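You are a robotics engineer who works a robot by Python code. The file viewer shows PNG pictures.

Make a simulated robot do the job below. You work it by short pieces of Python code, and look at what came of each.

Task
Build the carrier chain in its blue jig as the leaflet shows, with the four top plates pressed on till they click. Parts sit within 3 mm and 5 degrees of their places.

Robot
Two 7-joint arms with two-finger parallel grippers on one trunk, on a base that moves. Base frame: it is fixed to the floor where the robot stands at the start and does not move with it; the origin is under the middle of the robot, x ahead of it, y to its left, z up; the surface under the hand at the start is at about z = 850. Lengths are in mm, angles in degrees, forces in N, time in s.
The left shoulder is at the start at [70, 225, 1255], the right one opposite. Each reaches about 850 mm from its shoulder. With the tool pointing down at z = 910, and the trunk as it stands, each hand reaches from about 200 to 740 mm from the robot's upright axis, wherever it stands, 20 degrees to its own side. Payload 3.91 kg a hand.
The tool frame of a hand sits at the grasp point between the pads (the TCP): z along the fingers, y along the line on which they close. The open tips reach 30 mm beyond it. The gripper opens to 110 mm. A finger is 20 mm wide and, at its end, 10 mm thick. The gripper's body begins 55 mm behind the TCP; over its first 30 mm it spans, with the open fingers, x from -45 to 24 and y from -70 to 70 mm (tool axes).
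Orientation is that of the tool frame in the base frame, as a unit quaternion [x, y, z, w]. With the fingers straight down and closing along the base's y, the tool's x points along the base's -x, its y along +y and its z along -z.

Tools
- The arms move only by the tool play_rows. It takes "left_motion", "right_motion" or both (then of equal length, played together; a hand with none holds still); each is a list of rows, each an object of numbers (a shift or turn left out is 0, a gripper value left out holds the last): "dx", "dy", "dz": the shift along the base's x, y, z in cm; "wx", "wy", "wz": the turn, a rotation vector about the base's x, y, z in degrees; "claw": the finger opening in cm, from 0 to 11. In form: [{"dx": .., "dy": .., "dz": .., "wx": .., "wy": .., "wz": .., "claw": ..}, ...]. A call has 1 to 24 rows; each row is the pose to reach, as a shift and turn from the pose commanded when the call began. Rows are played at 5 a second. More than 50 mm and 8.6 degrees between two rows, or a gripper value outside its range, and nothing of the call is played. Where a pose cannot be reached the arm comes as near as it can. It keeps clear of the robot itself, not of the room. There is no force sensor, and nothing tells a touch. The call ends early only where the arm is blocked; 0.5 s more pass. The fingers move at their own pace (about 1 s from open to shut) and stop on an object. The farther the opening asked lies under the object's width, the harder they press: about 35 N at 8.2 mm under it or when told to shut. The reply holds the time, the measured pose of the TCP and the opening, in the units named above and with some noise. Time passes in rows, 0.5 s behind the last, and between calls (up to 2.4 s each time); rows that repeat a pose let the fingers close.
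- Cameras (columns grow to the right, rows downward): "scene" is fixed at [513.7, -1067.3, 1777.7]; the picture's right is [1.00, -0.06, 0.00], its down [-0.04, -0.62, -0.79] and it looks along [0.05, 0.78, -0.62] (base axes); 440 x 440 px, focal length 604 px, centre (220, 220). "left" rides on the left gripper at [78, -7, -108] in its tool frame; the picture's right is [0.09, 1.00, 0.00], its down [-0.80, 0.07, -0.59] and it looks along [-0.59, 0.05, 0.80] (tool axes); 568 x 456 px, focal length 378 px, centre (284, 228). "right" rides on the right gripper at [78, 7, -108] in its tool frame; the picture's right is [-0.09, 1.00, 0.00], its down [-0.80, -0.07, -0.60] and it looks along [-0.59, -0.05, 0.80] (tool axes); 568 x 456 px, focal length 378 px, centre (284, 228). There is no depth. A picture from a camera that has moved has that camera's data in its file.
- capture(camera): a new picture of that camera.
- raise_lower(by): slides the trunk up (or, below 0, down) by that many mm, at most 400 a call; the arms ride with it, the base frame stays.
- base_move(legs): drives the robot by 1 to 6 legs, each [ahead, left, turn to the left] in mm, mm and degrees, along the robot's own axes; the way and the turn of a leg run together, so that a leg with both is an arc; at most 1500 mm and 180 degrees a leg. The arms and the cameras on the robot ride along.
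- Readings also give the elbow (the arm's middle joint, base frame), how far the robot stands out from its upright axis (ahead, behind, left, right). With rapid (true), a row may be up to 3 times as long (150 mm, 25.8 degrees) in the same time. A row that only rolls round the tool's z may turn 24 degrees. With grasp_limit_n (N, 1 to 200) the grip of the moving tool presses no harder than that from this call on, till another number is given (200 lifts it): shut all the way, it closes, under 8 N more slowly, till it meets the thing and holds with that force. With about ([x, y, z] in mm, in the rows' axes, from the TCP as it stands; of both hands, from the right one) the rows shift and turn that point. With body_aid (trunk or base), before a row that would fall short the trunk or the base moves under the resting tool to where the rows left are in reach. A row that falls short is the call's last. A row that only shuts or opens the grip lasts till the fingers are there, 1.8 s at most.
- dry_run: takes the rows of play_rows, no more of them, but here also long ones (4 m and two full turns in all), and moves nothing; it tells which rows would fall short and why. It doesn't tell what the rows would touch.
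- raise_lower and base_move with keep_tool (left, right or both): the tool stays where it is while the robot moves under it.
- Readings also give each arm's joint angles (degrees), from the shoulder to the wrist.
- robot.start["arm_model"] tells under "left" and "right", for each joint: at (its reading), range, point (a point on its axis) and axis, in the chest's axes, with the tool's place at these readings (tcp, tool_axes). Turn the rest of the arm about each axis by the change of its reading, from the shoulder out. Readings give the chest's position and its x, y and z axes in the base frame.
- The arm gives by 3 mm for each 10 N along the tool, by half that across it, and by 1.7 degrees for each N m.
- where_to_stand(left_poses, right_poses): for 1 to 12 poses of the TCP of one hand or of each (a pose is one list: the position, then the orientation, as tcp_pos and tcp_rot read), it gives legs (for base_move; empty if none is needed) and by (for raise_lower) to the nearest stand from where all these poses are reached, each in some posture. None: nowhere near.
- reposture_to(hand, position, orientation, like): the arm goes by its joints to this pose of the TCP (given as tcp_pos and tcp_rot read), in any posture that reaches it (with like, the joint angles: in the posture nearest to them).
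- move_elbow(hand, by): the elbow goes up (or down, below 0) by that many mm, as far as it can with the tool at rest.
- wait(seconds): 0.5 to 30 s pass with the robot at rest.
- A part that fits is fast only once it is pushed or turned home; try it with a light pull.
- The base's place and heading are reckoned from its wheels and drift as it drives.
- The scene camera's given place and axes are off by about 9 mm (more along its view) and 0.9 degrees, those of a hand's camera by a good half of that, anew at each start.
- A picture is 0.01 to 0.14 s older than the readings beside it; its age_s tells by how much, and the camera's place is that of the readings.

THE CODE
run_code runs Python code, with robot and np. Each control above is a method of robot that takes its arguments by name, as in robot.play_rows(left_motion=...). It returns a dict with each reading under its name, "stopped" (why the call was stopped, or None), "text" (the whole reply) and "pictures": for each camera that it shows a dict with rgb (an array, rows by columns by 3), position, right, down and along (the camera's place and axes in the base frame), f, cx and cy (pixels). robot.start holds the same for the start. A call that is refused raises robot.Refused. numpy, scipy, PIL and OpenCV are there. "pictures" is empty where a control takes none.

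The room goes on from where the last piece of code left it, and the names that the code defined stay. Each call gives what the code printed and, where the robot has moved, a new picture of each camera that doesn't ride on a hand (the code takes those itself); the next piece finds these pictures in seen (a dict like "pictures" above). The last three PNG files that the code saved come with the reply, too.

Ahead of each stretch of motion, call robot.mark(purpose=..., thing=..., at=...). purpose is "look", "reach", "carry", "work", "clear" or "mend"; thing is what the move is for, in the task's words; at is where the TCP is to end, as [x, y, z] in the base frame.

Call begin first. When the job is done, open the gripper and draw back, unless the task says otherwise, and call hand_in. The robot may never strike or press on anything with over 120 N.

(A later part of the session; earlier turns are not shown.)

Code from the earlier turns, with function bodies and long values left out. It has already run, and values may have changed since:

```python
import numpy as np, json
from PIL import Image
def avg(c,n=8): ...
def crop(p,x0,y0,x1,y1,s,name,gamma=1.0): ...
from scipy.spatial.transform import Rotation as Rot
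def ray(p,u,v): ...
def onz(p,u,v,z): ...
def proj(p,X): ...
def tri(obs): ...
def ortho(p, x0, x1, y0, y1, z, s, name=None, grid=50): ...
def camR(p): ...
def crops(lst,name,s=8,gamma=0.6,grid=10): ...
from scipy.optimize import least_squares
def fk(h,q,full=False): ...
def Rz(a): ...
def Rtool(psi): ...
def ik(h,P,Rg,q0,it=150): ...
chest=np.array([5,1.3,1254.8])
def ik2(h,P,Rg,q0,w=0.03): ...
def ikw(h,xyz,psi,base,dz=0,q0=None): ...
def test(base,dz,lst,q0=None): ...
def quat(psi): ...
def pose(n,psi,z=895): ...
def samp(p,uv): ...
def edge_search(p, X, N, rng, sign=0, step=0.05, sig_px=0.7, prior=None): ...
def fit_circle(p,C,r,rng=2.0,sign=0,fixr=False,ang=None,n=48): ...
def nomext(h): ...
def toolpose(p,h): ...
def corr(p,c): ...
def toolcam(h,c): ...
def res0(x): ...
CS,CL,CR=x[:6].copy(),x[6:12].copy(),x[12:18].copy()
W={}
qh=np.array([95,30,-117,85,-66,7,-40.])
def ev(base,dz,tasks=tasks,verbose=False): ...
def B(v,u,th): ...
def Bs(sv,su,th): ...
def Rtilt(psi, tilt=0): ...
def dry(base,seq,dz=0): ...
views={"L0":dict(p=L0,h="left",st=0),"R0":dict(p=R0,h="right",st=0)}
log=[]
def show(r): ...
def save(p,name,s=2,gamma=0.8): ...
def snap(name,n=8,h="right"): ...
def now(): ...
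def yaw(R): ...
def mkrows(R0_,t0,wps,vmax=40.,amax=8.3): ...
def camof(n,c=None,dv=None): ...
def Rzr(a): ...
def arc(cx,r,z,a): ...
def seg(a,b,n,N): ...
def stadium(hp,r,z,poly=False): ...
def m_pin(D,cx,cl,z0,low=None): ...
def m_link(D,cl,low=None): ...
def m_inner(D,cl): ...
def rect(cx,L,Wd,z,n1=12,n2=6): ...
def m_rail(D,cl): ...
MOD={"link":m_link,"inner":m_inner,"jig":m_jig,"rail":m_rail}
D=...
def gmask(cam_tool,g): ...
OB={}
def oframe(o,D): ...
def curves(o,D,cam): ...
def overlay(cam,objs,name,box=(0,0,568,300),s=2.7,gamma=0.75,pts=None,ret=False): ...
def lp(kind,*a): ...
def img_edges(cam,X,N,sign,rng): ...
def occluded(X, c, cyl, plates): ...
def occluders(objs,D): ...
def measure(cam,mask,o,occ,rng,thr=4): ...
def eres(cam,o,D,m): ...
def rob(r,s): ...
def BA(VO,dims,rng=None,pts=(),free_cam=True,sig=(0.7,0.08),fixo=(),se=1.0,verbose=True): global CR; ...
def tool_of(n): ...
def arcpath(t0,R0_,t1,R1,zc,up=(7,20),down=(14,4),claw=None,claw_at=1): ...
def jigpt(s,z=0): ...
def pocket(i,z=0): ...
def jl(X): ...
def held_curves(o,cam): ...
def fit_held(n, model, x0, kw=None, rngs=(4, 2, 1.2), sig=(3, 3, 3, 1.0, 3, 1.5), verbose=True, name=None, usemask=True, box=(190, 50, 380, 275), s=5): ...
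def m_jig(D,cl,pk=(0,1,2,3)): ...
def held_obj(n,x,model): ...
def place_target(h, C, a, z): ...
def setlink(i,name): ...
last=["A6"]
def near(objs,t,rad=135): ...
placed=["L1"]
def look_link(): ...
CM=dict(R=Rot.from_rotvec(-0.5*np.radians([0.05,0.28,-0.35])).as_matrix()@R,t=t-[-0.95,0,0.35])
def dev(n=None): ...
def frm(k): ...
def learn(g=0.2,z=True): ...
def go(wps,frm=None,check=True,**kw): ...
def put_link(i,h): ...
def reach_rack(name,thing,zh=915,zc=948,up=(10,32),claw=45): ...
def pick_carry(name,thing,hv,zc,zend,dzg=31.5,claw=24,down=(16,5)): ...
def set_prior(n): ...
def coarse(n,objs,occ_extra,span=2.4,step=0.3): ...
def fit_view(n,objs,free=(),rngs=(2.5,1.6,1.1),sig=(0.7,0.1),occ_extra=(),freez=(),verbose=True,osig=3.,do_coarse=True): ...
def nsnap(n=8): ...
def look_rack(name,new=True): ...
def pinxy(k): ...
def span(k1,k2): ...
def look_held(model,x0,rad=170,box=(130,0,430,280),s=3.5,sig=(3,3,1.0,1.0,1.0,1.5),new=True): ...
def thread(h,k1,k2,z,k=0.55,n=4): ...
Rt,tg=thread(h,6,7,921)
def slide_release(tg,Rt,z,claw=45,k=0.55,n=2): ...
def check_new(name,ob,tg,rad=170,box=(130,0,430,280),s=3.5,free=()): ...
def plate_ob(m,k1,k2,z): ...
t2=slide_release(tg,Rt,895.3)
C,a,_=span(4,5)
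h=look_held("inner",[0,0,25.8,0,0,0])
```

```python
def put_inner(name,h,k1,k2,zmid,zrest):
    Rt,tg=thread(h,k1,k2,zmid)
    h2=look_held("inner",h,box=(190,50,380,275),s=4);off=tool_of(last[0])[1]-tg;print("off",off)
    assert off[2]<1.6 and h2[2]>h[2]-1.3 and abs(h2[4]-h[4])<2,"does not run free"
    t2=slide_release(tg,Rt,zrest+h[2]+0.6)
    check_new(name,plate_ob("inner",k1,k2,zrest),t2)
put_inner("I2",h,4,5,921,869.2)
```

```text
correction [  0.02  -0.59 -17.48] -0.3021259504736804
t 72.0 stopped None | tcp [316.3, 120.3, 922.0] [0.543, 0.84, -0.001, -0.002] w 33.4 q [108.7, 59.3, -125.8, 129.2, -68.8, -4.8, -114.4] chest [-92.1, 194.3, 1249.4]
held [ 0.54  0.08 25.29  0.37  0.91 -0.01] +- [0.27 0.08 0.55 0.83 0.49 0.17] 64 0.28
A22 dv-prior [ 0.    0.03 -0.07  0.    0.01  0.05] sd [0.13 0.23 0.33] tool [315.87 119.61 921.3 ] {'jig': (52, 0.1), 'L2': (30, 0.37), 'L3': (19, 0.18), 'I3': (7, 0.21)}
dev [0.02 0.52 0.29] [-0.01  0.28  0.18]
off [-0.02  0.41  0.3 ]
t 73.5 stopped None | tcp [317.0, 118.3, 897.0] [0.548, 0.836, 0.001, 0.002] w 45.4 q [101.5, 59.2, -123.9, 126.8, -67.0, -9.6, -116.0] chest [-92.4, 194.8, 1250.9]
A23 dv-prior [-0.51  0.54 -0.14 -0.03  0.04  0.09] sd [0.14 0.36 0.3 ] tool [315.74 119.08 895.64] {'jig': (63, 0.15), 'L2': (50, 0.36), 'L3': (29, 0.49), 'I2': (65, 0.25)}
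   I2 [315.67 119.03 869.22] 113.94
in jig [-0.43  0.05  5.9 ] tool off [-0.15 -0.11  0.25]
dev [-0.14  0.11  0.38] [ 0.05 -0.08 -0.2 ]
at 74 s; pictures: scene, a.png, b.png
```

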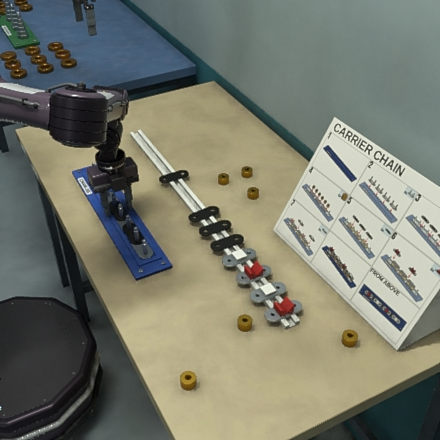

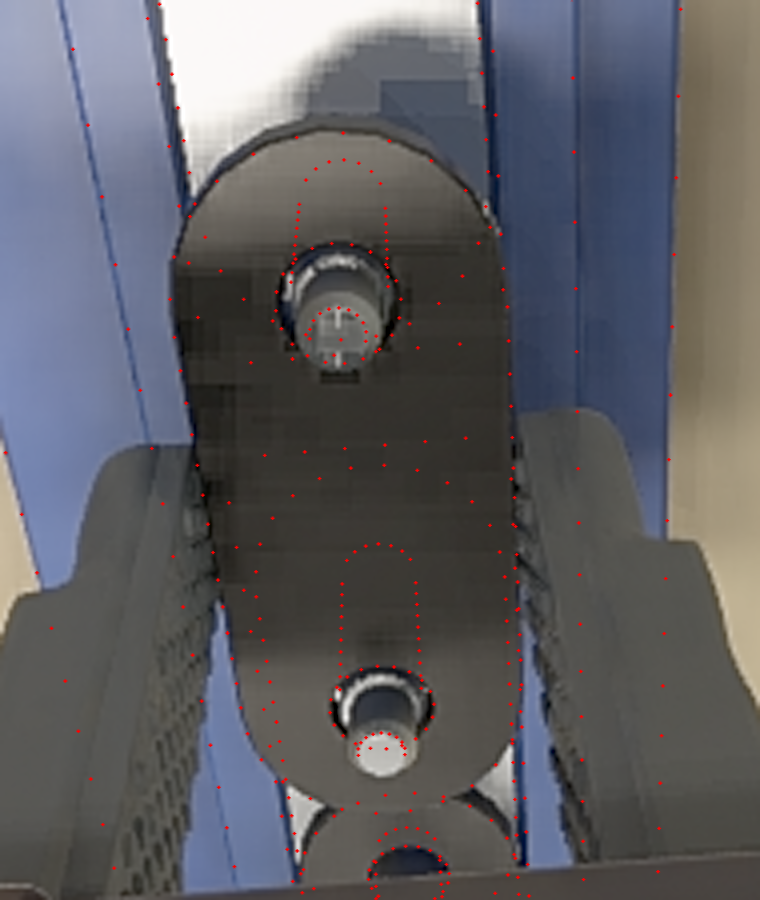

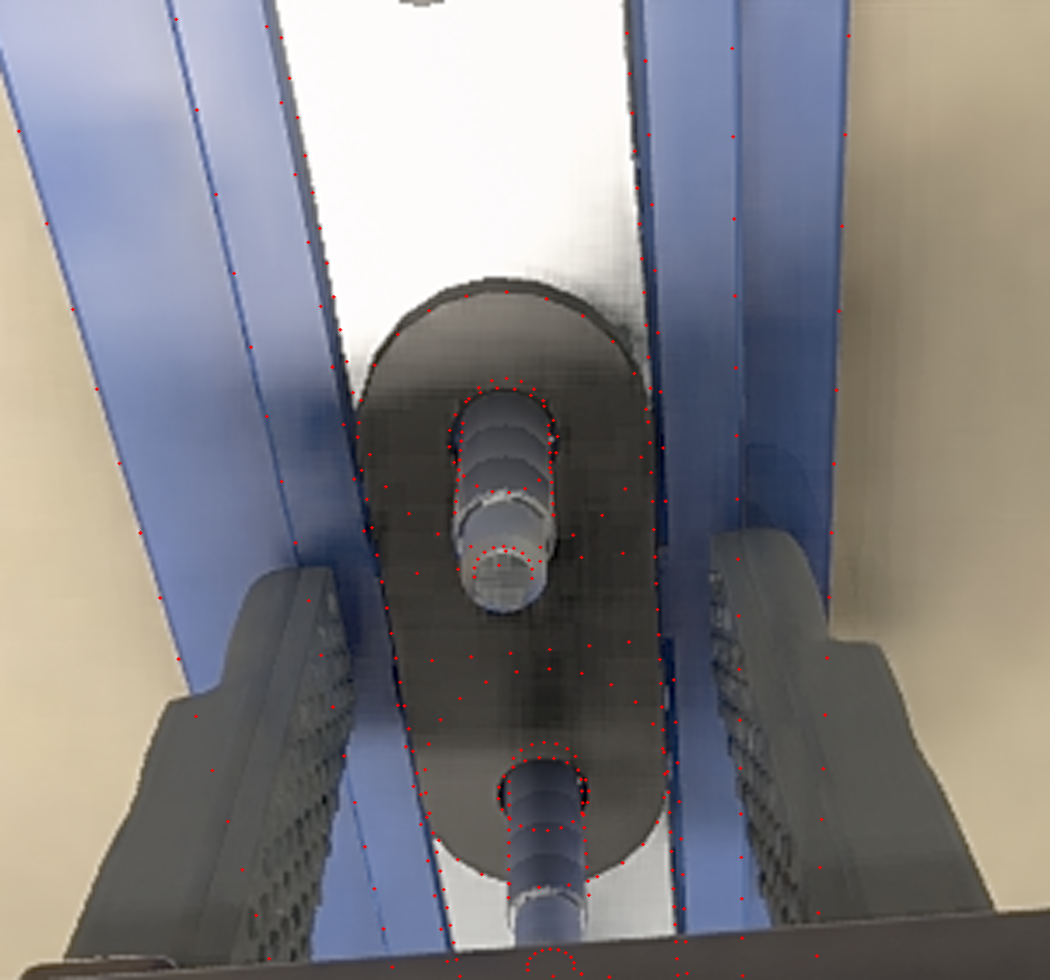

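```python
reach_rack("in1","third inner plate",zh=912)
C,a,_=span(2,3)
pick_carry("in1","third inner plate onto the pins between links 1 and 2",C+[0,0,938.5],953,896,down=(9,3))
h=look_held("inner",[0,0,25.8,0,0,0])
```

```text
t 76.9 stopped None | tcp [452.7, 260.0, 913.5] [0.977, 0.214, -0.002, 0.0] w 45.4 q [95.4, 29.9, -112.1, 84.8, -71.1, 6.3, -35.9] chest [-92.3, 196.2, 1252.9]
A24 dv-prior [-0.09  0.11  0.66 -0.01  0.03  0.01] sd [0.28 0.55 0.29] tool [451.65 260.38 913.44] {'in1': (87, 0.27), 'rail': (166, 0.07)}
   in1 [451.7  259.87 866.06] 24.69
dev [0.03 0.12 1.44] [-0.17  0.14  0.16]
t 78.5 stopped None | tcp [451.8, 258.2, 893.4] [0.977, 0.214, 0.002, 0.003] w 33.4 q [93.1, 29.4, -112.9, 83.7, -69.0, 4.5, -36.3] chest [-92.4, 196.1, 1252.9]
t 81.8 stopped None | tcp [275.5, 210.6, 938.3] [0.542, 0.84, 0.001, -0.002] w 33.4 q [105.7, 38.5, -117.9, 128.1, -68.2, -1.3, -94.2] chest [-92.8, 195.7, 1252.8]
held [ 0.88  0.1  25.16  0.2   0.61  0.33] +- [0.27 0.09 0.58 0.87 0.5  0.2 ] 65 0.28
A25 dv-prior [ 0.22  0.26 -0.22  0.01 -0.01  0.  ] sd [0.29 0.59 0.41] tool [274.84 210.89 937.99] {'jig': (56, 0.13), 'L1': (22, 0.25), 'L2': (10, 0.13), 'I2': (9, 0.11)}
dev [ 0.72  0.27 -0.51] [ 0.26  0.08 -0.23]
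at 82 s; pictures: scene, a.png
```

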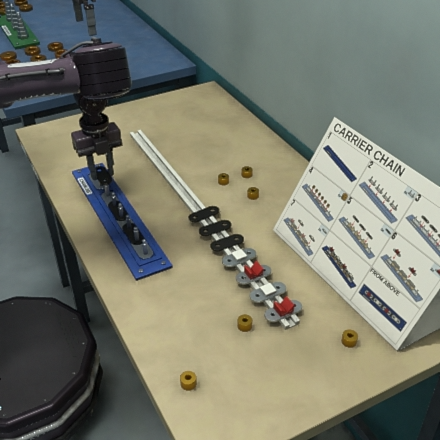

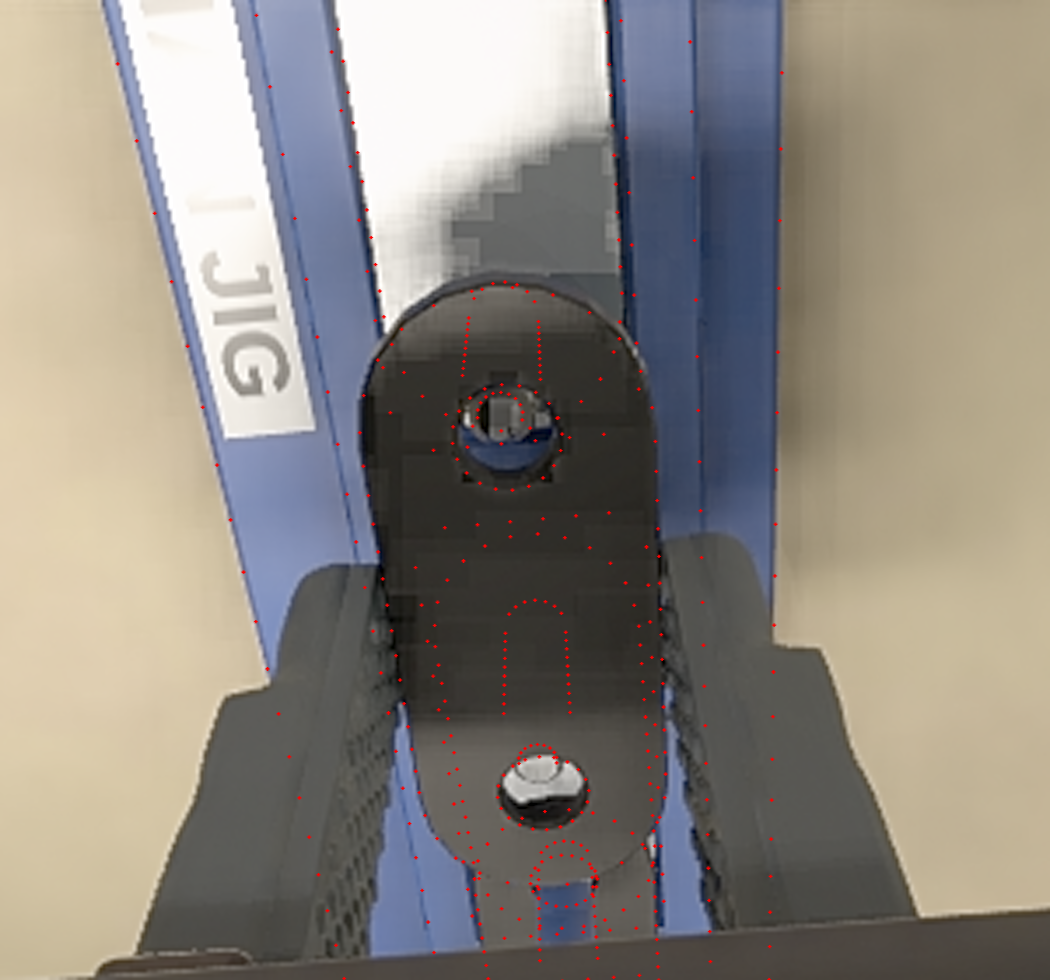

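```python
h=fit_held(last[0],"inner",[0,0,25.7,0,0,0],sig=(3,3,0.4,0.7,0.5,1.5))
put_inner("I1",h,2,3,921,869.2)
```

```text
held [ 0.68 -0.   25.64  0.13  0.2   0.12] +- [0.17 0.09 0.32 0.65 0.31 0.21] 66 0.23
correction [ -0.44  -0.89 -16.99] 0.15497609271734802
t 83.1 stopped None | tcp [273.6, 210.1, 921.6] [0.544, 0.839, 0.001, -0.001] w 33.4 q [103.4, 38.0, -119.3, 127.0, -66.8, -4.1, -95.0] chest [-92.6, 195.7, 1252.8]
held [ 0.92  0.08 25.3   0.44  0.55  0.14] +- [0.28 0.09 0.58 0.83 0.49 0.19] 65 0.27
A26 dv-prior [ 0.12  0.2  -0.38 -0.01 -0.01 -0.04] sd [0.11 0.22 0.33] tool [274.03 209.97 920.77] {'jig': (50, 0.13), 'L1': (29, 0.2), 'L2': (20, 0.11), 'I2': (7, 0.19)}
dev [-0.05  0.09 -0.46] [ 0.31  0.05 -0.21]
off [-0.37 -0.03 -0.23]
t 84.7 stopped None | tcp [274.5, 210.0, 895.9] [0.543, 0.839, -0.001, 0.001] w 45.4 q [101.2, 36.0, -122.5, 124.6, -63.6, -6.8, -96.1] chest [-91.7, 196.4, 1250.6]
A27 dv-prior [-0.81  0.64 -0.37 -0.02 -0.02 -0.04] sd [0.09 0.18 0.3 ] tool [273.53 210.55 895.09] {'jig': (54, 0.12), 'L1': (46, 0.29), 'L2': (29, 0.21), 'I1': (67, 0.2)}
   I1 [273.6  210.77 869.04] 114.23
in jig [100.49   0.68   5.72] tool off [-0.88  0.56 -0.35]
dev [-0.9   0.6  -0.55] [ 0.06  0.04 -0.18]
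at 85 s; pictures: scene, a.png, b.png
```

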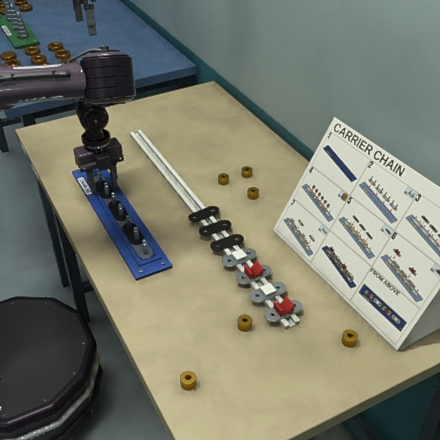

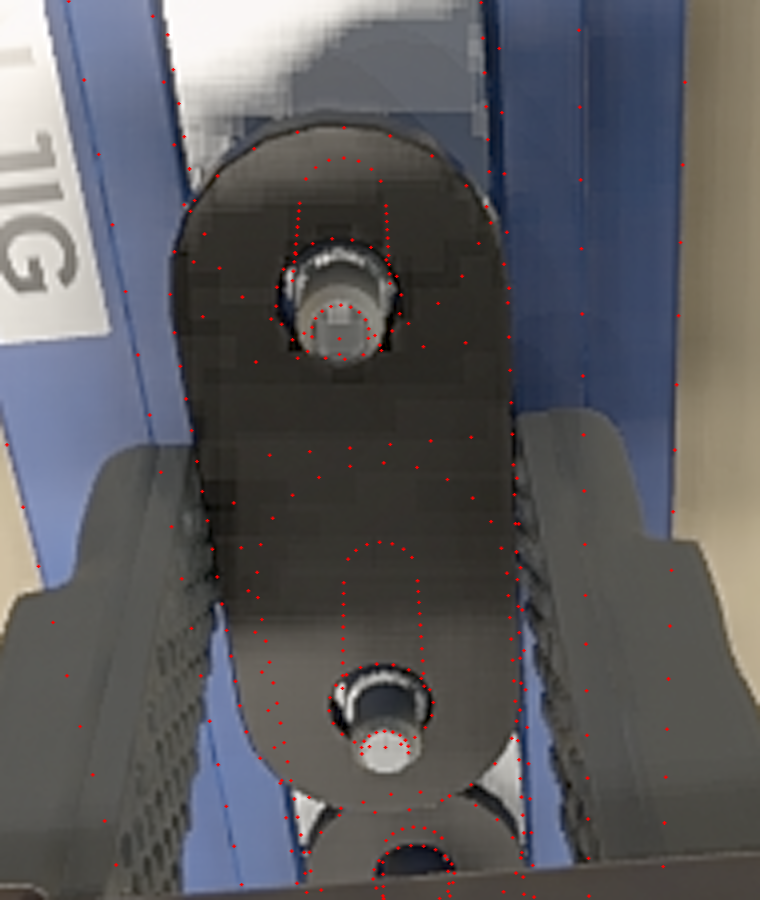

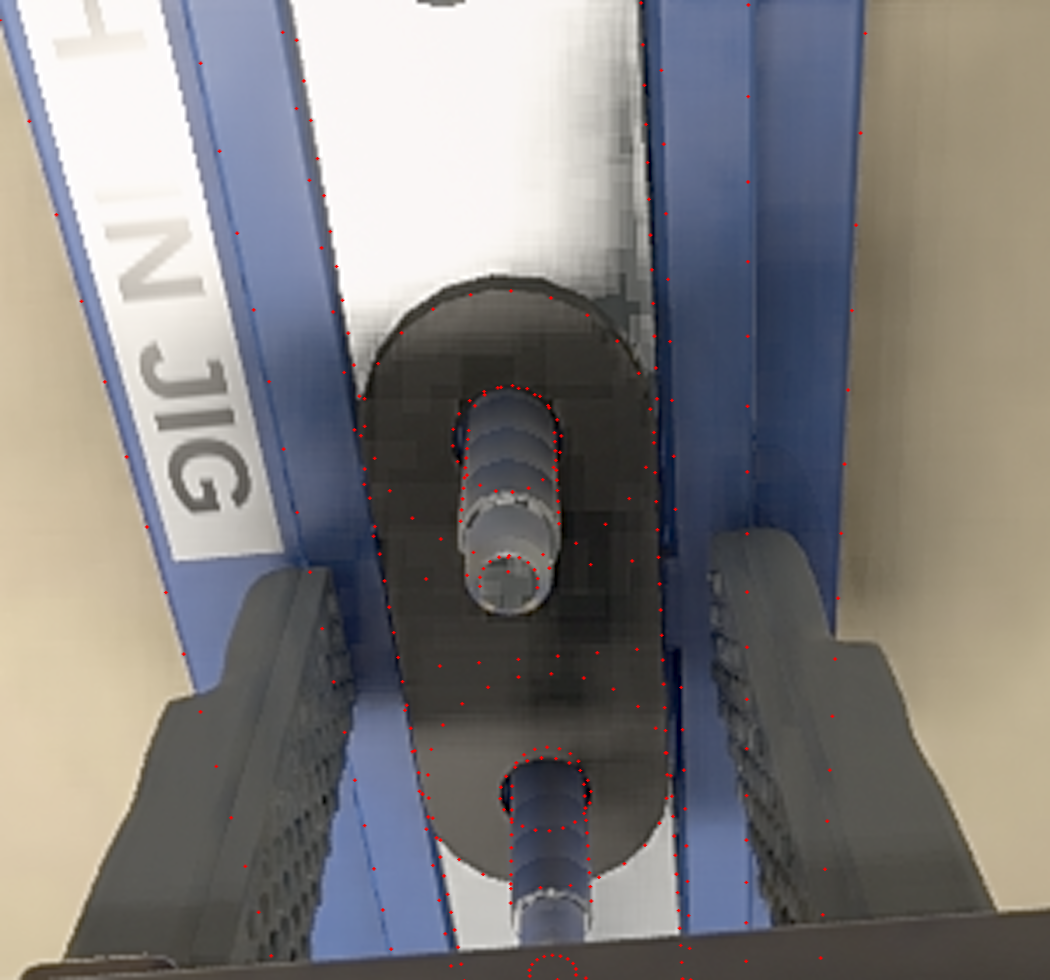

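```python
D.update(rr=14.,rt=13.2,rh=20.,ri=6.2,zo=870.5)
def m_roller(D,cl,hole=True):
    az=np.degrees(np.arctan2(cl[1],cl[0]));dist=np.hypot(cl[0],cl[1]);da=np.degrees(np.arccos(min(.95,D["rr"]/dist)))
    out=[(*arc(0,D["rt"],0,az+np.linspace(-70,70,12)),0,0.6,"topnear"),(*arc(0,D["rr"]-0.25,-0.5,az+180+np.linspace(-75,75,16)),0,1.,"topfar"),
         (*arc(0,D["rr"]-0.25,-D["rh"]+0.5,az+np.linspace(-55,55,12)),0,1.,"bottom")]
    out.append((*arc(0,D["ri"],0,np.arange(0,360,15.)),1,1. if hole else 0.,"hole"))
    for s in(1,-1):
        a=np.radians(az+s*da);n=np.array([np.cos(a),np.sin(a),0]);b=n*D["rr"]
        out.append((*seg(b+[0,0,-D["rh"]+2],b+[0,0,-2],6,n),0,1.,"side"))
    return out
MOD["roller"]=m_roller
print(onz(camof("A2"),1382/2.7,661/2.7,870.5))
off=np.array([-2.3,-0.5,0])
for k in("ro1","ro2","ro3","ro4","ro5","ro6"): OB[k]=dict(m="roller",x=W[k][0]+off[0],y=W[k][1]+off[1],a=0.,z="zo")
def reach_roller(name,thing,psi,tilt=0,gz=25.,zc=948,up=(10,32),claw=45,hov=24):
    o=OB[name];R,t=frm(0);Rg=Rtilt(psi,tilt);G=np.array([o["x"],o["y"],D["zo"]-D["rh"]/2]);tg=G-gz*Rg[:,2]
    robot.mark(purpose="reach",thing=thing,at=tg.tolist())
    go(arcpath(t,R,tg+[0,0,hov],Rg,zc,up=up,down=(20,6),claw=claw if abs(log[-1]["right_gripper_width"]-claw)>3 else None))
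    return nsnap()
psiJ=OB["jig"]["a"]-180
nm=reach_roller("ro1","first roller",psiJ)
overlay(camof(nm),["ro1","ro2","ro3"],"a.png")
```

```text
[580.34 245.26 870.5 ]
t 88.9 stopped None | tcp [583.0, 242.5, 909.1] [0.543, 0.839, -0.001, 0.001] w 45.4 q [95.6, 15.4, -129.6, 47.3, -63.5, 28.8, -143.4] chest [-91.0, 197.1, 1252.6]
at 89 s; pictures: scene, a.png
```

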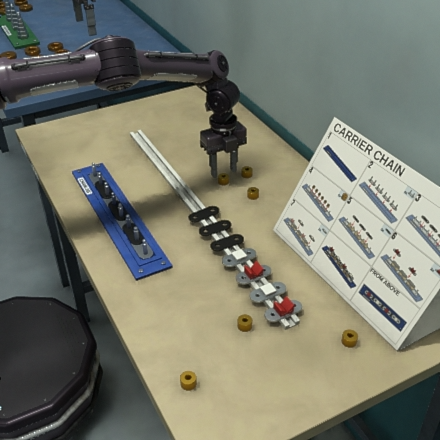

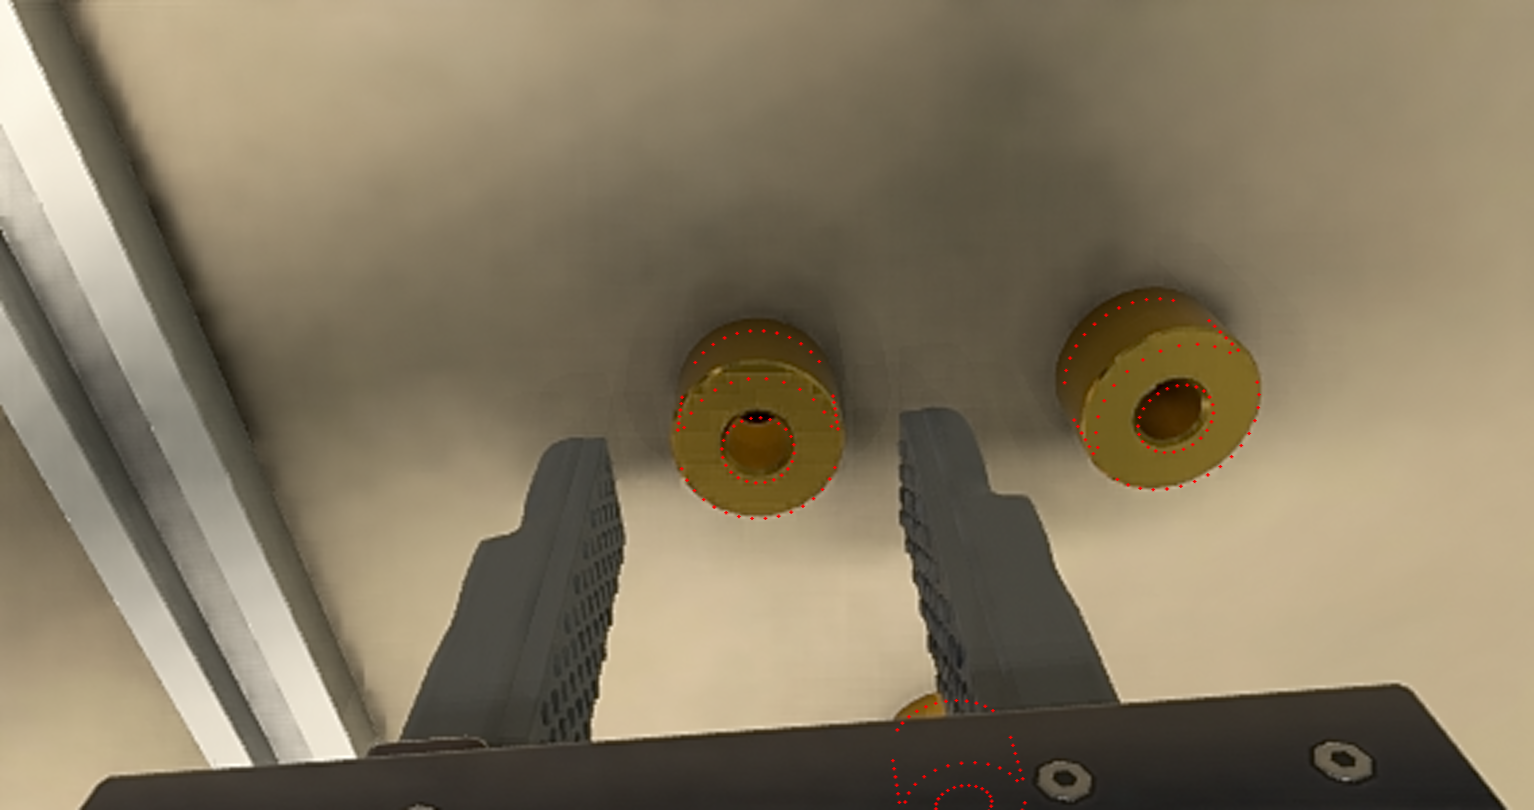

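```python
c=camof(nm);X,e=tri([(camof("A2"),1382/2.7,661/2.7),(c,757/2.7,443/2.7)]);print(X,e)
D.update(rr=15.,rt=14.2,ri=6.3,zo=X[2],rh=19.)
OB["ro1"].update(x=X[0],y=X[1]);X2=onz(c,1172/2.7,412/2.7,X[2]);OB["ro2"].update(x=X2[0],y=X2[1])
def fit_dims(VO_,objs,dims,rngs=(4,2,1.2)):
    dk=list(dims);x=np.r_[[OB[o][k] for o in objs for k in"xy"],[D[k] for k in dk]]
    def un(x):
        O={o:dict(OB[o],x=x[2*i],y=x[2*i+1]) for i,o in enumerate(objs)};return O,dict(D,**dict(zip(dk,x[2*len(objs):])))
    cams={v:camof(v) for v in VO_}
    for rng in rngs:
        M={(v,o):measure(cams[v],gmask(toolcam("right",CR),views[v]["w"]),OB[o],([],[]),rng,thr=2.5) for v in VO_ for o in VO_[v]}
        def f(x):
            O,D_=un(x);return np.concatenate([rob(eres(cams[v],O[o],D_,m),max(.35,rng/4))/.7 for (v,o),m in M.items()]+[[(D_[k]-dims[k][0])/dims[k][1] for k in dk]])
        s=least_squares(f,x,x_scale='jac');x=s.x;O,D_=un(x);OB.update(O);D.update(D_)
    print(x,np.sqrt(np.diag(np.linalg.inv(s.jac.T@s.jac))),np.median(np.abs(s.fun))*.7)
fit_dims({"A2":["ro1"],nm:["ro1","ro2"]},["ro1","ro2"],dict(rr=(15,1),rt=(14.2,1),ri=(6.3,1),zo=(870,3),rh=(19,3)))
a=overlay(camof(nm),["ro1","ro2"],None,box=(230,90,480,210),s=5,ret=True);Image.fromarray(a).save("a.png")
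print(tool_of(nm)[1],CM["t"])
```

```text
[583.13 243.87 867.77] [array([ 0., -0.]), array([-0.,  0.])]
[583.07 244.22 647.77 272.25  15.04  14.44   6.37 868.76  20.35] [0.1  0.16 0.19 0.11 0.07 0.14 0.06 0.32 0.32] 0.1524454744575037
[583.26 243.43 909.32] [583.35 243.83 909.5 ]
at 89 s; pictures: a.png
```

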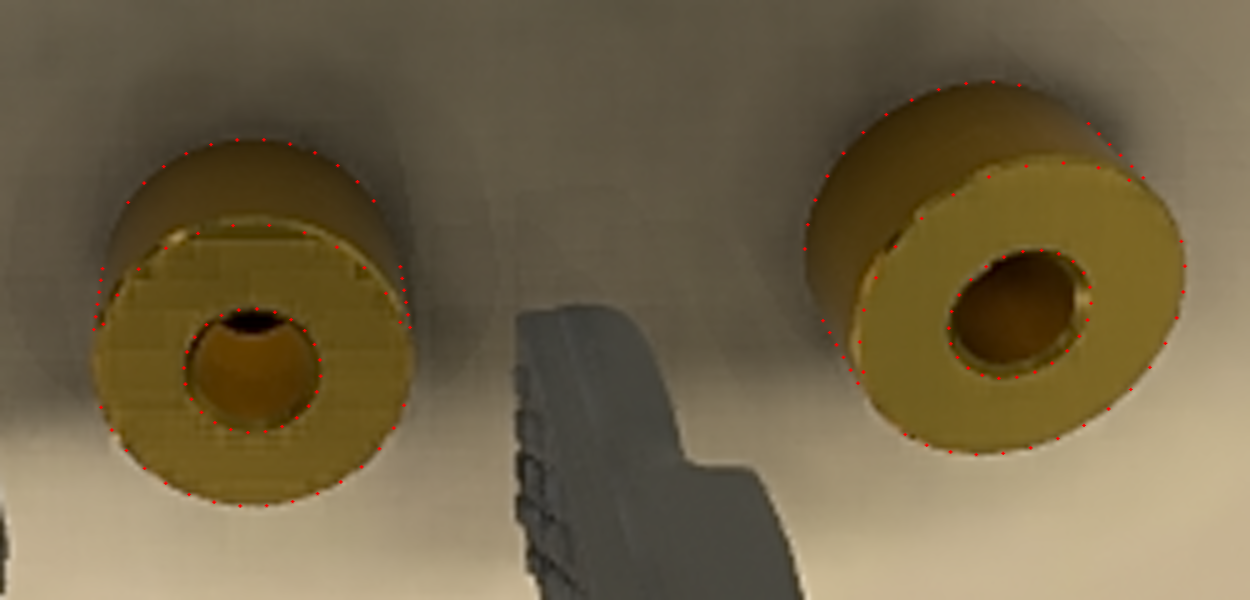

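```python
D["rh"]=20.2
def look_roller(name,others=()):
    nm=last[0];objs=[name]+list(others);v=views[nm];cam=camof(nm)
    for o in objs:
        # coarse search for the roller, then edge fit; the view keeps its prior
        keep=v["dv"].copy();coarse(nm,[o],[],span=7,step=0.5) if False else None
    mask=gmask(toolcam("right",CR),v["w"])
    for o in objs:
        x=np.array([OB[o]["x"],OB[o]["y"]])
        for rng in(10,5,2.5,1.2):
            m=measure(cam,mask,dict(OB[o],x=x[0],y=x[1]),([],[]),rng,thr=2.5)
            x=least_squares(lambda x:rob(eres(cam,dict(OB[o],x=x[0],y=x[1]),D,m),max(.35,rng/4)),x).x
        OB[o].update(x=x[0],y=x[1]);print(o,x,int((m[2]>0).sum()),round(float(np.median(np.abs(eres(cam,OB[o],D,m)))),2))
    overlay(cam,objs,"a.png",s=2)
    return float(np.median(np.abs(eres(cam,OB[name],D,measure(cam,mask,OB[name],([],[]),1.5,thr=2.5)))))
def pick_roller(name,thing,k,psi,tilt=0,gz=25.,zc=957,via=None):
    o=OB[name];Rg=Rtilt(psi,tilt);G=np.array([o["x"],o["y"],D["zo"]-D["rh"]/2]);tg=G-gz*Rg[:,2]
    go([dict(t=tg+[0,0,4],R=Rg,n=2),dict(t=tg),dict(t=tg),dict(t=tg,claw=20)],frm=frm(0.7))
    w=log[-1]["right_gripper_width"];assert 27<w<32,w
    Rp=Rtilt(OB["jig"]["a"]-180,tilt);hv=pinxy(k)+[0,0,907.3+D["rh"]/2]-gz*Rp[:,2]
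    robot.mark(purpose="carry",thing=thing,at=(hv-[0,0,37.5]).tolist())
    go(arcpath(CM["t"],CM["R"],hv,Rp,zc,up=(8,28),down=(9,3)))
    # expected pose of the roller's top in the tool frame
    top=Rg.T@(G+[0,0,D["rh"]/2]-tg);return np.r_[top,0,tilt,0]
def look_held_roller(x0,new=True,box=(130,0,430,280),s=3.5):
    nm=nsnap(12) if new else last[0];h=fit_held(nm,"roller",x0,sig=(3,1,0.6,0.3,0.7,0.01),kw=dict(hole=True))
    objs=["jig"]+near(placed,tool_of(nm)[1],170);ho=held_obj(nm,h,"roller")
    cam=fit_view(nm,objs,occ_extra=[ho])
    overlay(cam,objs+[ho],"a.png",box=box,s=s,gamma=0.6)
    if new: learn()
    return h
def occluders(objs,D):
    cyl=[];pl=[]
    for o in objs:
        R,t=oframe(o,D)
        if o["m"]=="link":
            for s in(-1,1): c=t+R@[s*D["p"]/2,0,0];cyl.append((c[0],c[1],D["pr"]+0.9,c[2],c[2]+D["ph"]))
        if o["m"] in("link","inner","top"): pl+=[(R,t,25,17.2),(R,t-[0,0,3.5],25,17.2)]
        if o["m"]=="roller": pl+=[(R,t-R[:,2]*dz,0,15.6) for dz in(0,5,10,15,19)]
    return cyl,pl
x0=pick_roller("ro1","first roller onto pin 2",2,psiJ);print(x0)
h=look_held_roller(x0)
```

```text
t 90.4 stopped None | tcp [583.2, 244.5, 882.9] [0.539, 0.842, -0.001, 0.001] w 29.1 q [92.1, 13.6, -130.8, 43.8, -61.1, 29.2, -143.8] chest [-91.0, 197.2, 1252.6]
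t 94.3 stopped None | tcp [263.7, 233.1, 942.6] [0.539, 0.842, -0.002, 0.001] w 29.0 q [105.6, 33.2, -115.8, 126.7, -68.8, 0.4, -90.4] chest [-91.0, 195.8, 1250.4]
[ 0.   0.  14.9  0.   0.   0. ]
held [-0.44 -0.04 14.17  0.02  0.35 -0.  ] +- [0.27 0.11 0.45 0.29 0.46 0.01] 51 0.25
A29 dv-prior [ 0.45  0.48 -0.09  0.   -0.01 -0.09] sd [0.11 0.13 0.25] tool [264.4  233.48 941.9 ] {'jig': (68, 0.16), 'L1': (78, 0.18), 'L2': (38, 0.2), 'I2': (6, 0.4), 'I1': (33, 0.31)}
dev [ 0.49  0.03 -0.5 ] [-0.16  0.1   0.35]
at 94 s; pictures: scene, a.png
```

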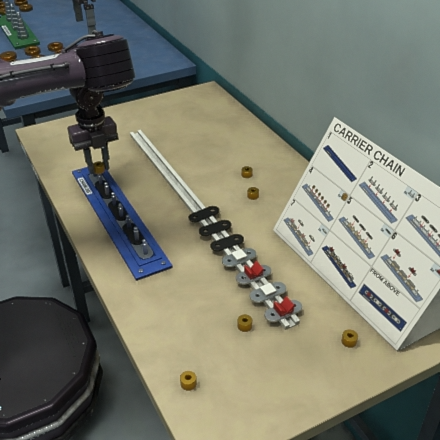

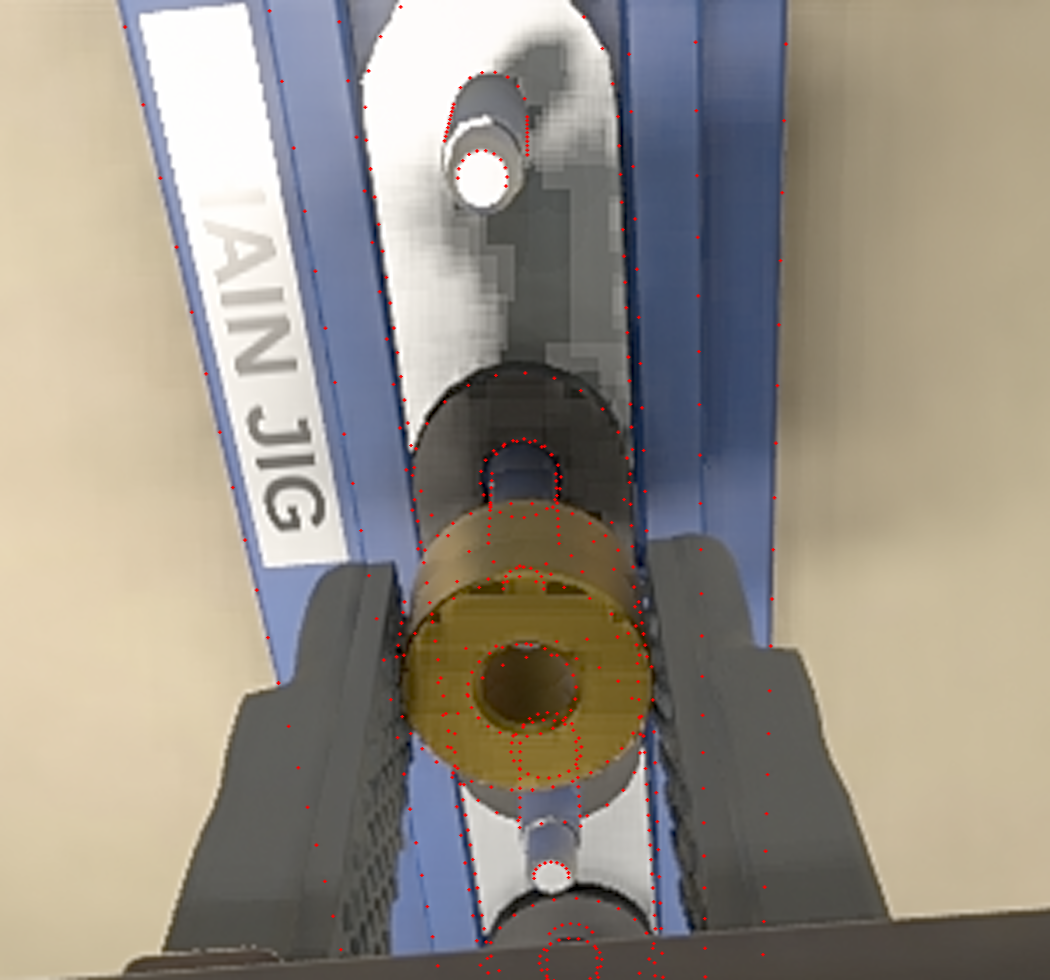

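```python
def put_roller(name,h,k,tilt=0):
    nm=last[0];lk=[o for o in near(placed,tool_of(nm)[1],90) if o[0]=="L"]
    objs=["jig"]+near(placed,tool_of(nm)[1],170)
    fit_view(nm,objs,free=lk,osig=0.3,occ_extra=[held_obj(nm,h,"roller")],do_coarse=False,rngs=(1.5,1.1))
    Rt=Rtilt(OB["jig"]["a"]-180,tilt+(h[4]-tilt)*0.5);Rh=Rot.from_rotvec(np.radians(h[3:])).as_matrix()
    bot=h[:3]+Rh@[0,0,D["rh"]]           # roller's bottom centre in the tool frame
    at=lambda zb:pinxy(k)+[0,0,zb]-Rt@bot
    R,t=tool_of(nm);tg=at(890.5);print("correction",tg-t)
    go([dict(t=np.r_[tg[:2],t[2]-1.5],R=Rt),dict(t=tg,n=4)],frm=frm(0.55))
    h2=look_held_roller(h,box=(190,50,380,275),s=4);off=tool_of(last[0])[1]-tg;print("off",off)
    assert off[2]<1.6 and h2[2]>h[2]-1.3 and abs(h2[4]-h[4])<2.5,"does not run free"
    t2=slide_release(tg,Rt,at(869.7)[2],claw=43)
    p=pinxy(k);check_new(name,dict(m="roller",x=p[0],y=p[1],a=0.,z=889.4),t2)
put_roller("R2",h,2)
```

```text
A29 dv-prior [ 0.42  0.42 -0.13  0.   -0.02 -0.07] sd [0.15 0.21 0.31] tool [264.37 233.42 941.85] {'jig': (68, 0.1), 'L1': (77, 0.2), 'L2': (40, 0.19), 'I2': (6, 0.36), 'I1': (34, 0.3)}
   L1 [253.54 256.14 864.25] 114.29
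   L2 [294.94 165.18 864.25] 115.21
correction [ -0.67   0.34 -16.98]
t 95.8 stopped None | tcp [265.0, 233.1, 925.8] [0.543, 0.84, -0.002, 0.0] w 29.0 q [103.3, 32.5, -117.2, 125.3, -67.5, -2.0, -90.8] chest [-91.0, 195.8, 1250.4]
held [-0.08  0.06 13.42  0.01  0.5  -0.  ] +- [0.26 0.1  0.43 0.28 0.45 0.01] 51 0.18
A30 dv-prior [-0.06  0.22 -0.2   0.01  0.01 -0.05] sd [0.09 0.11 0.27] tool [264.31 233.54 924.96] {'jig': (57, 0.13), 'L1': (69, 0.18), 'L2': (30, 0.2), 'I1': (27, 0.27)}
dev [ 0.81 -0.24 -0.16] [-0.08  0.21  0.04]
off [ 0.61 -0.22  0.09]
t 97.3 stopped None | tcp [263.4, 234.1, 902.0] [0.543, 0.84, 0.002, 0.003] w 42.9 q [100.5, 31.6, -119.0, 123.7, -65.7, -5.6, -91.8] chest [-91.2, 195.8, 1250.4]
A31 dv-prior [ 0.36 -0.17  0.05  0.02  0.04 -0.04] sd [0.06 0.08 0.21] tool [263.89 233.68 903.27] {'jig': (58, 0.1), 'L1': (84, 0.22), 'L2': (7, 0.2), 'I1': (43, 0.29), 'R2': (46, 0.08)}
   R2 [264.01 234.01 889.44] -0.02
in jig [125.62  -0.13  26.12] tool off [ 0.19 -0.07 -0.8 ]
dev [ 0.54 -0.18 -0.87] [ 0.16 -0.26 -0.14]
at 97 s; pictures: scene, a.png, b.png
```

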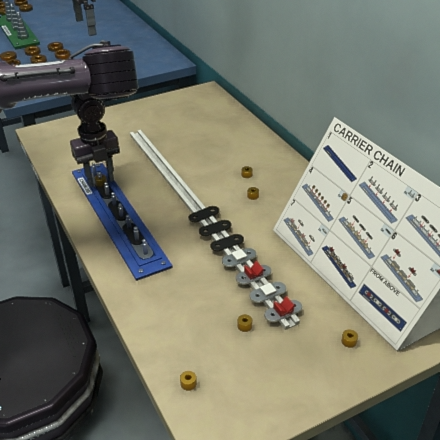

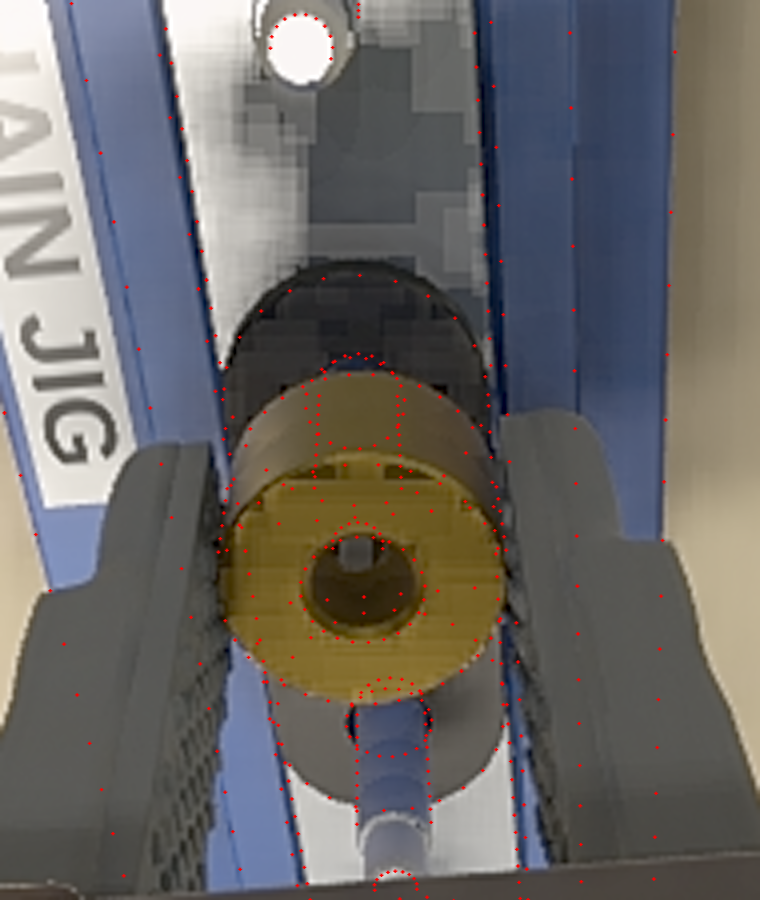

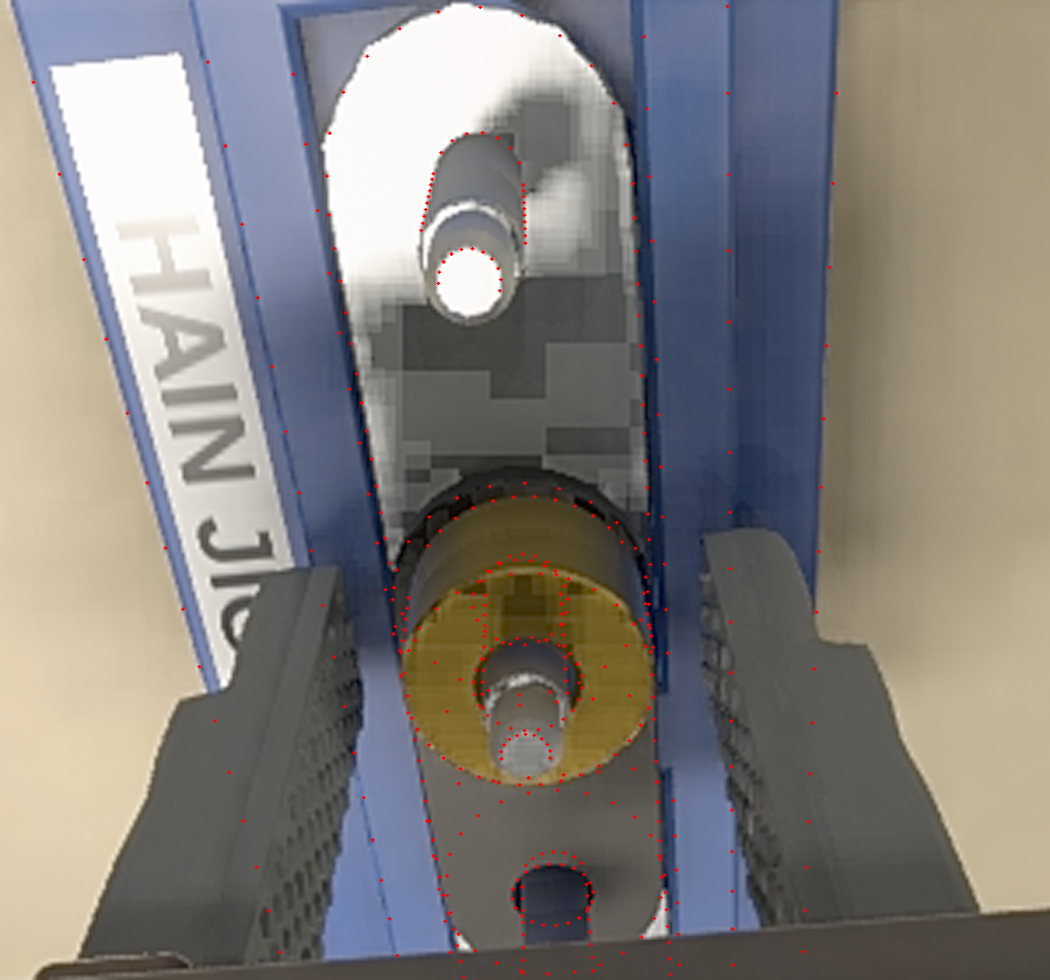

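```python
def dry_seq(seq):
    rows=[]
    for t,R in seq:
        d=(np.array(t)-CM["t"])/10;w=Rot.from_matrix(R@CM["R"].T).as_rotvec(degrees=True)
        rows.append(dict(dx=d[0],dy=d[1],dz=d[2],wx=w[0],wy=w[1],wz=w[2]))
    return robot.dry_run(right_motion=rows)["text"][:150]
baseA=(-99,191.7,23.8)
def ikpose(t,R,base=baseA,dz=0):
    P=Rz(-base[2])@(np.array(t)-[base[0],base[1],0])-chest-[0,0,dz];q,e,mg=ik2("right",P,Rz(-base[2])@R,qh);return np.round(q),round(e,1),round(mg)
for name in("ro2","ro3"):
  for psi,tl in[(-120,-12),(-130,-14),(-156,-10),(-156,-14),(-110,-8),(-66,0)]:
    o=OB[name];Rg=Rtilt(psi,tl);tg=np.array([o["x"],o["y"],858.7])-26*Rg[:,2]
    print(name,psi,tl,ikpose(tg,Rg),dry_seq([(CM["t"]+[0,0,40],CM["R"]),(tg+[0,0,50],Rg),(tg,Rg)]))
```

```text
ro2 -120 -12 (array([  83.,    6., -138.,   19.,  -46.,   43.,  -89.]), np.float64(0.0), 9) every row is in reach
ro2 -130 -14 (array([  83.,    9., -120.,   21.,  -55.,   27.,  -91.]), np.float64(0.0), 19) every row is in reach
ro2 -156 -10 (array([  84.,    2., -142.,   18.,  -49.,   40.,  -51.]), np.float64(0.0), 5) every row is in reach
ro2 -156 -14 (array([  82.,    9., -112.,   23.,  -60.,   13.,  -69.]), np.float64(0.0), 21) every row is in reach
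ro2 -110 -8 (array([  82.,    2., -147.,   14.,  -44.,   52.,  -94.]), np.float64(8.8), 0) right hand would fall short: row 3 (row 3: joint 3 at its end (1 is at the shoulder); short by 40.0 mm and 0.0 degrees; another posture of the arm rea
ro2 -66 0 (array([  84.,    1., -147.,   16.,  -52.,   49., -142.]), np.float64(32.8), 0) right hand would fall short: row 2, 3 (row 2: joint 3 at its end (1 is at the shoulder); short by 37.0 mm and 0.0 degrees; the last pose is in reach w
ro3 -120 -12 (array([  83.,   22., -114.,   27.,  -60.,   25., -112.]), np.float64(0.0), 24) every row is in reach
ro3 -130 -14 (array([  83.,   28., -106.,   37.,  -59.,   15., -102.]), np.float64(0.0), 25) every row is in reach
ro3 -156 -10 (array([  83.,   22., -109.,   30.,  -64.,   13.,  -76.]), np.float64(0.0), 20) every row is in reach
ro3 -156 -14 (array([  83.,   29., -104.,   42.,  -60.,    4.,  -74.]), np.float64(0.0), 24) every row is in reach
ro3 -110 -8 (array([  84.,   14., -136.,   20.,  -53.,   45., -111.]), np.float64(0.0), 11) every row is in reach
ro3 -66 0 (array([  83.,    9., -147.,   16.,  -55.,   50., -151.]), np.float64(13.4), 0) right hand would fall short: row 2, 3 (row 2: joint 3 at its end (1 is at the shoulder); short by 11.0 mm and 0.0 degrees; another posture of the arm
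at 97 s; pictures: scene
```

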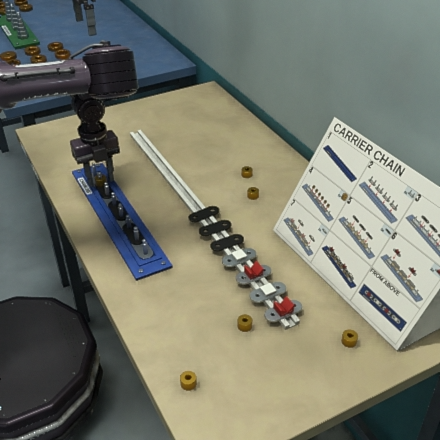

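```python
nm=reach_roller("ro2","second roller",-135,tilt=-14,gz=26.5,claw=44,up=(10,30))
e=look_roller("ro2");print(e,tool_of(nm)[1]-CM["t"])
```

```text
t 101.7 stopped None | tcp [642.2, 267.5, 906.9] [0.916, 0.381, 0.114, -0.044] w 42.9 q [88.5, 16.8, -115.6, 36.5, -57.6, 18.3, -83.5] chest [-91.4, 196.5, 1253.9]
ro2 [647.28 272.01] 69 0.2
0.19999999904023544 [-0.43 -0.23 -0.35]
at 102 s; pictures: scene, a.png
```

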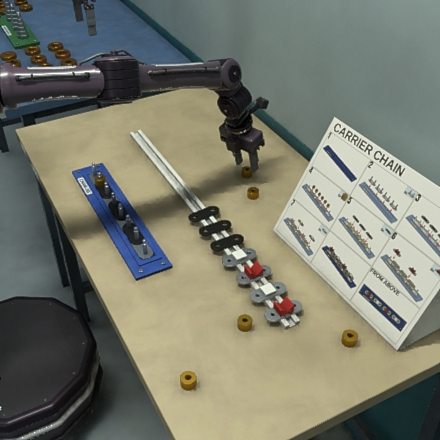

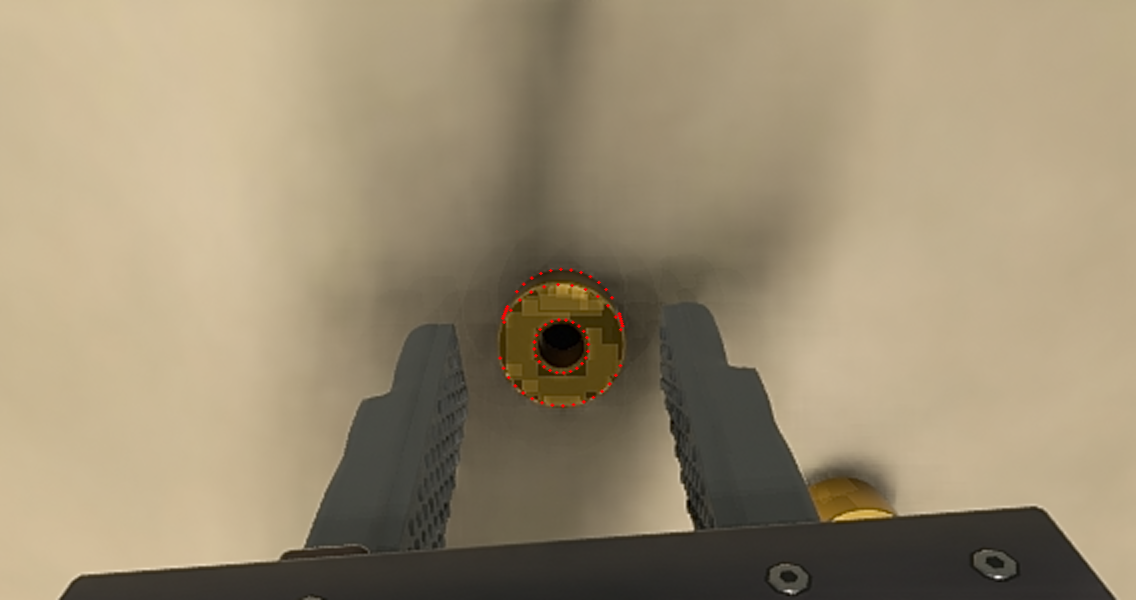

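```python
x0=pick_roller("ro2","second roller onto pin 3",3,-135,tilt=-14,gz=26.5);print(x0)
h=look_held_roller(x0)
```

```text
t 103.6 stopped None | tcp [644.7, 268.1, 883.3] [0.917, 0.38, 0.113, -0.047] w 29.2 q [85.4, 14.7, -116.6, 32.1, -55.2, 19.7, -84.0] chest [-91.4, 196.6, 1253.9]
t 108.1 stopped None | tcp [285.9, 181.8, 943.4] [0.539, 0.834, 0.066, -0.1] w 29.2 q [104.7, 60.8, -117.9, 131.8, -61.2, 0.5, -112.6] chest [-92.1, 195.4, 1248.9]
[  2.44   0.    16.7    0.   -14.     0.  ]
held [  1.33   0.03  16.21  -0.03 -13.84  -0.  ] +- [0.28 0.09 0.48 0.28 0.44 0.01] 49 0.25
A33 dv-prior [ 0.05 -0.41 -0.11 -0.02 -0.01 -0.01] sd [0.11 0.12 0.29] tool [287.11 181.39 942.99] {'jig': (53, 0.09), 'L1': (23, 0.25), 'L2': (29, 0.31), 'I2': (19, 0.28), 'I1': (25, 0.17), 'R2': (41, 0.24)}
dev [ 0.18 -0.56 -0.12] [-0.08 -0.11 -0.03]
at 108 s; pictures: scene, a.png
```

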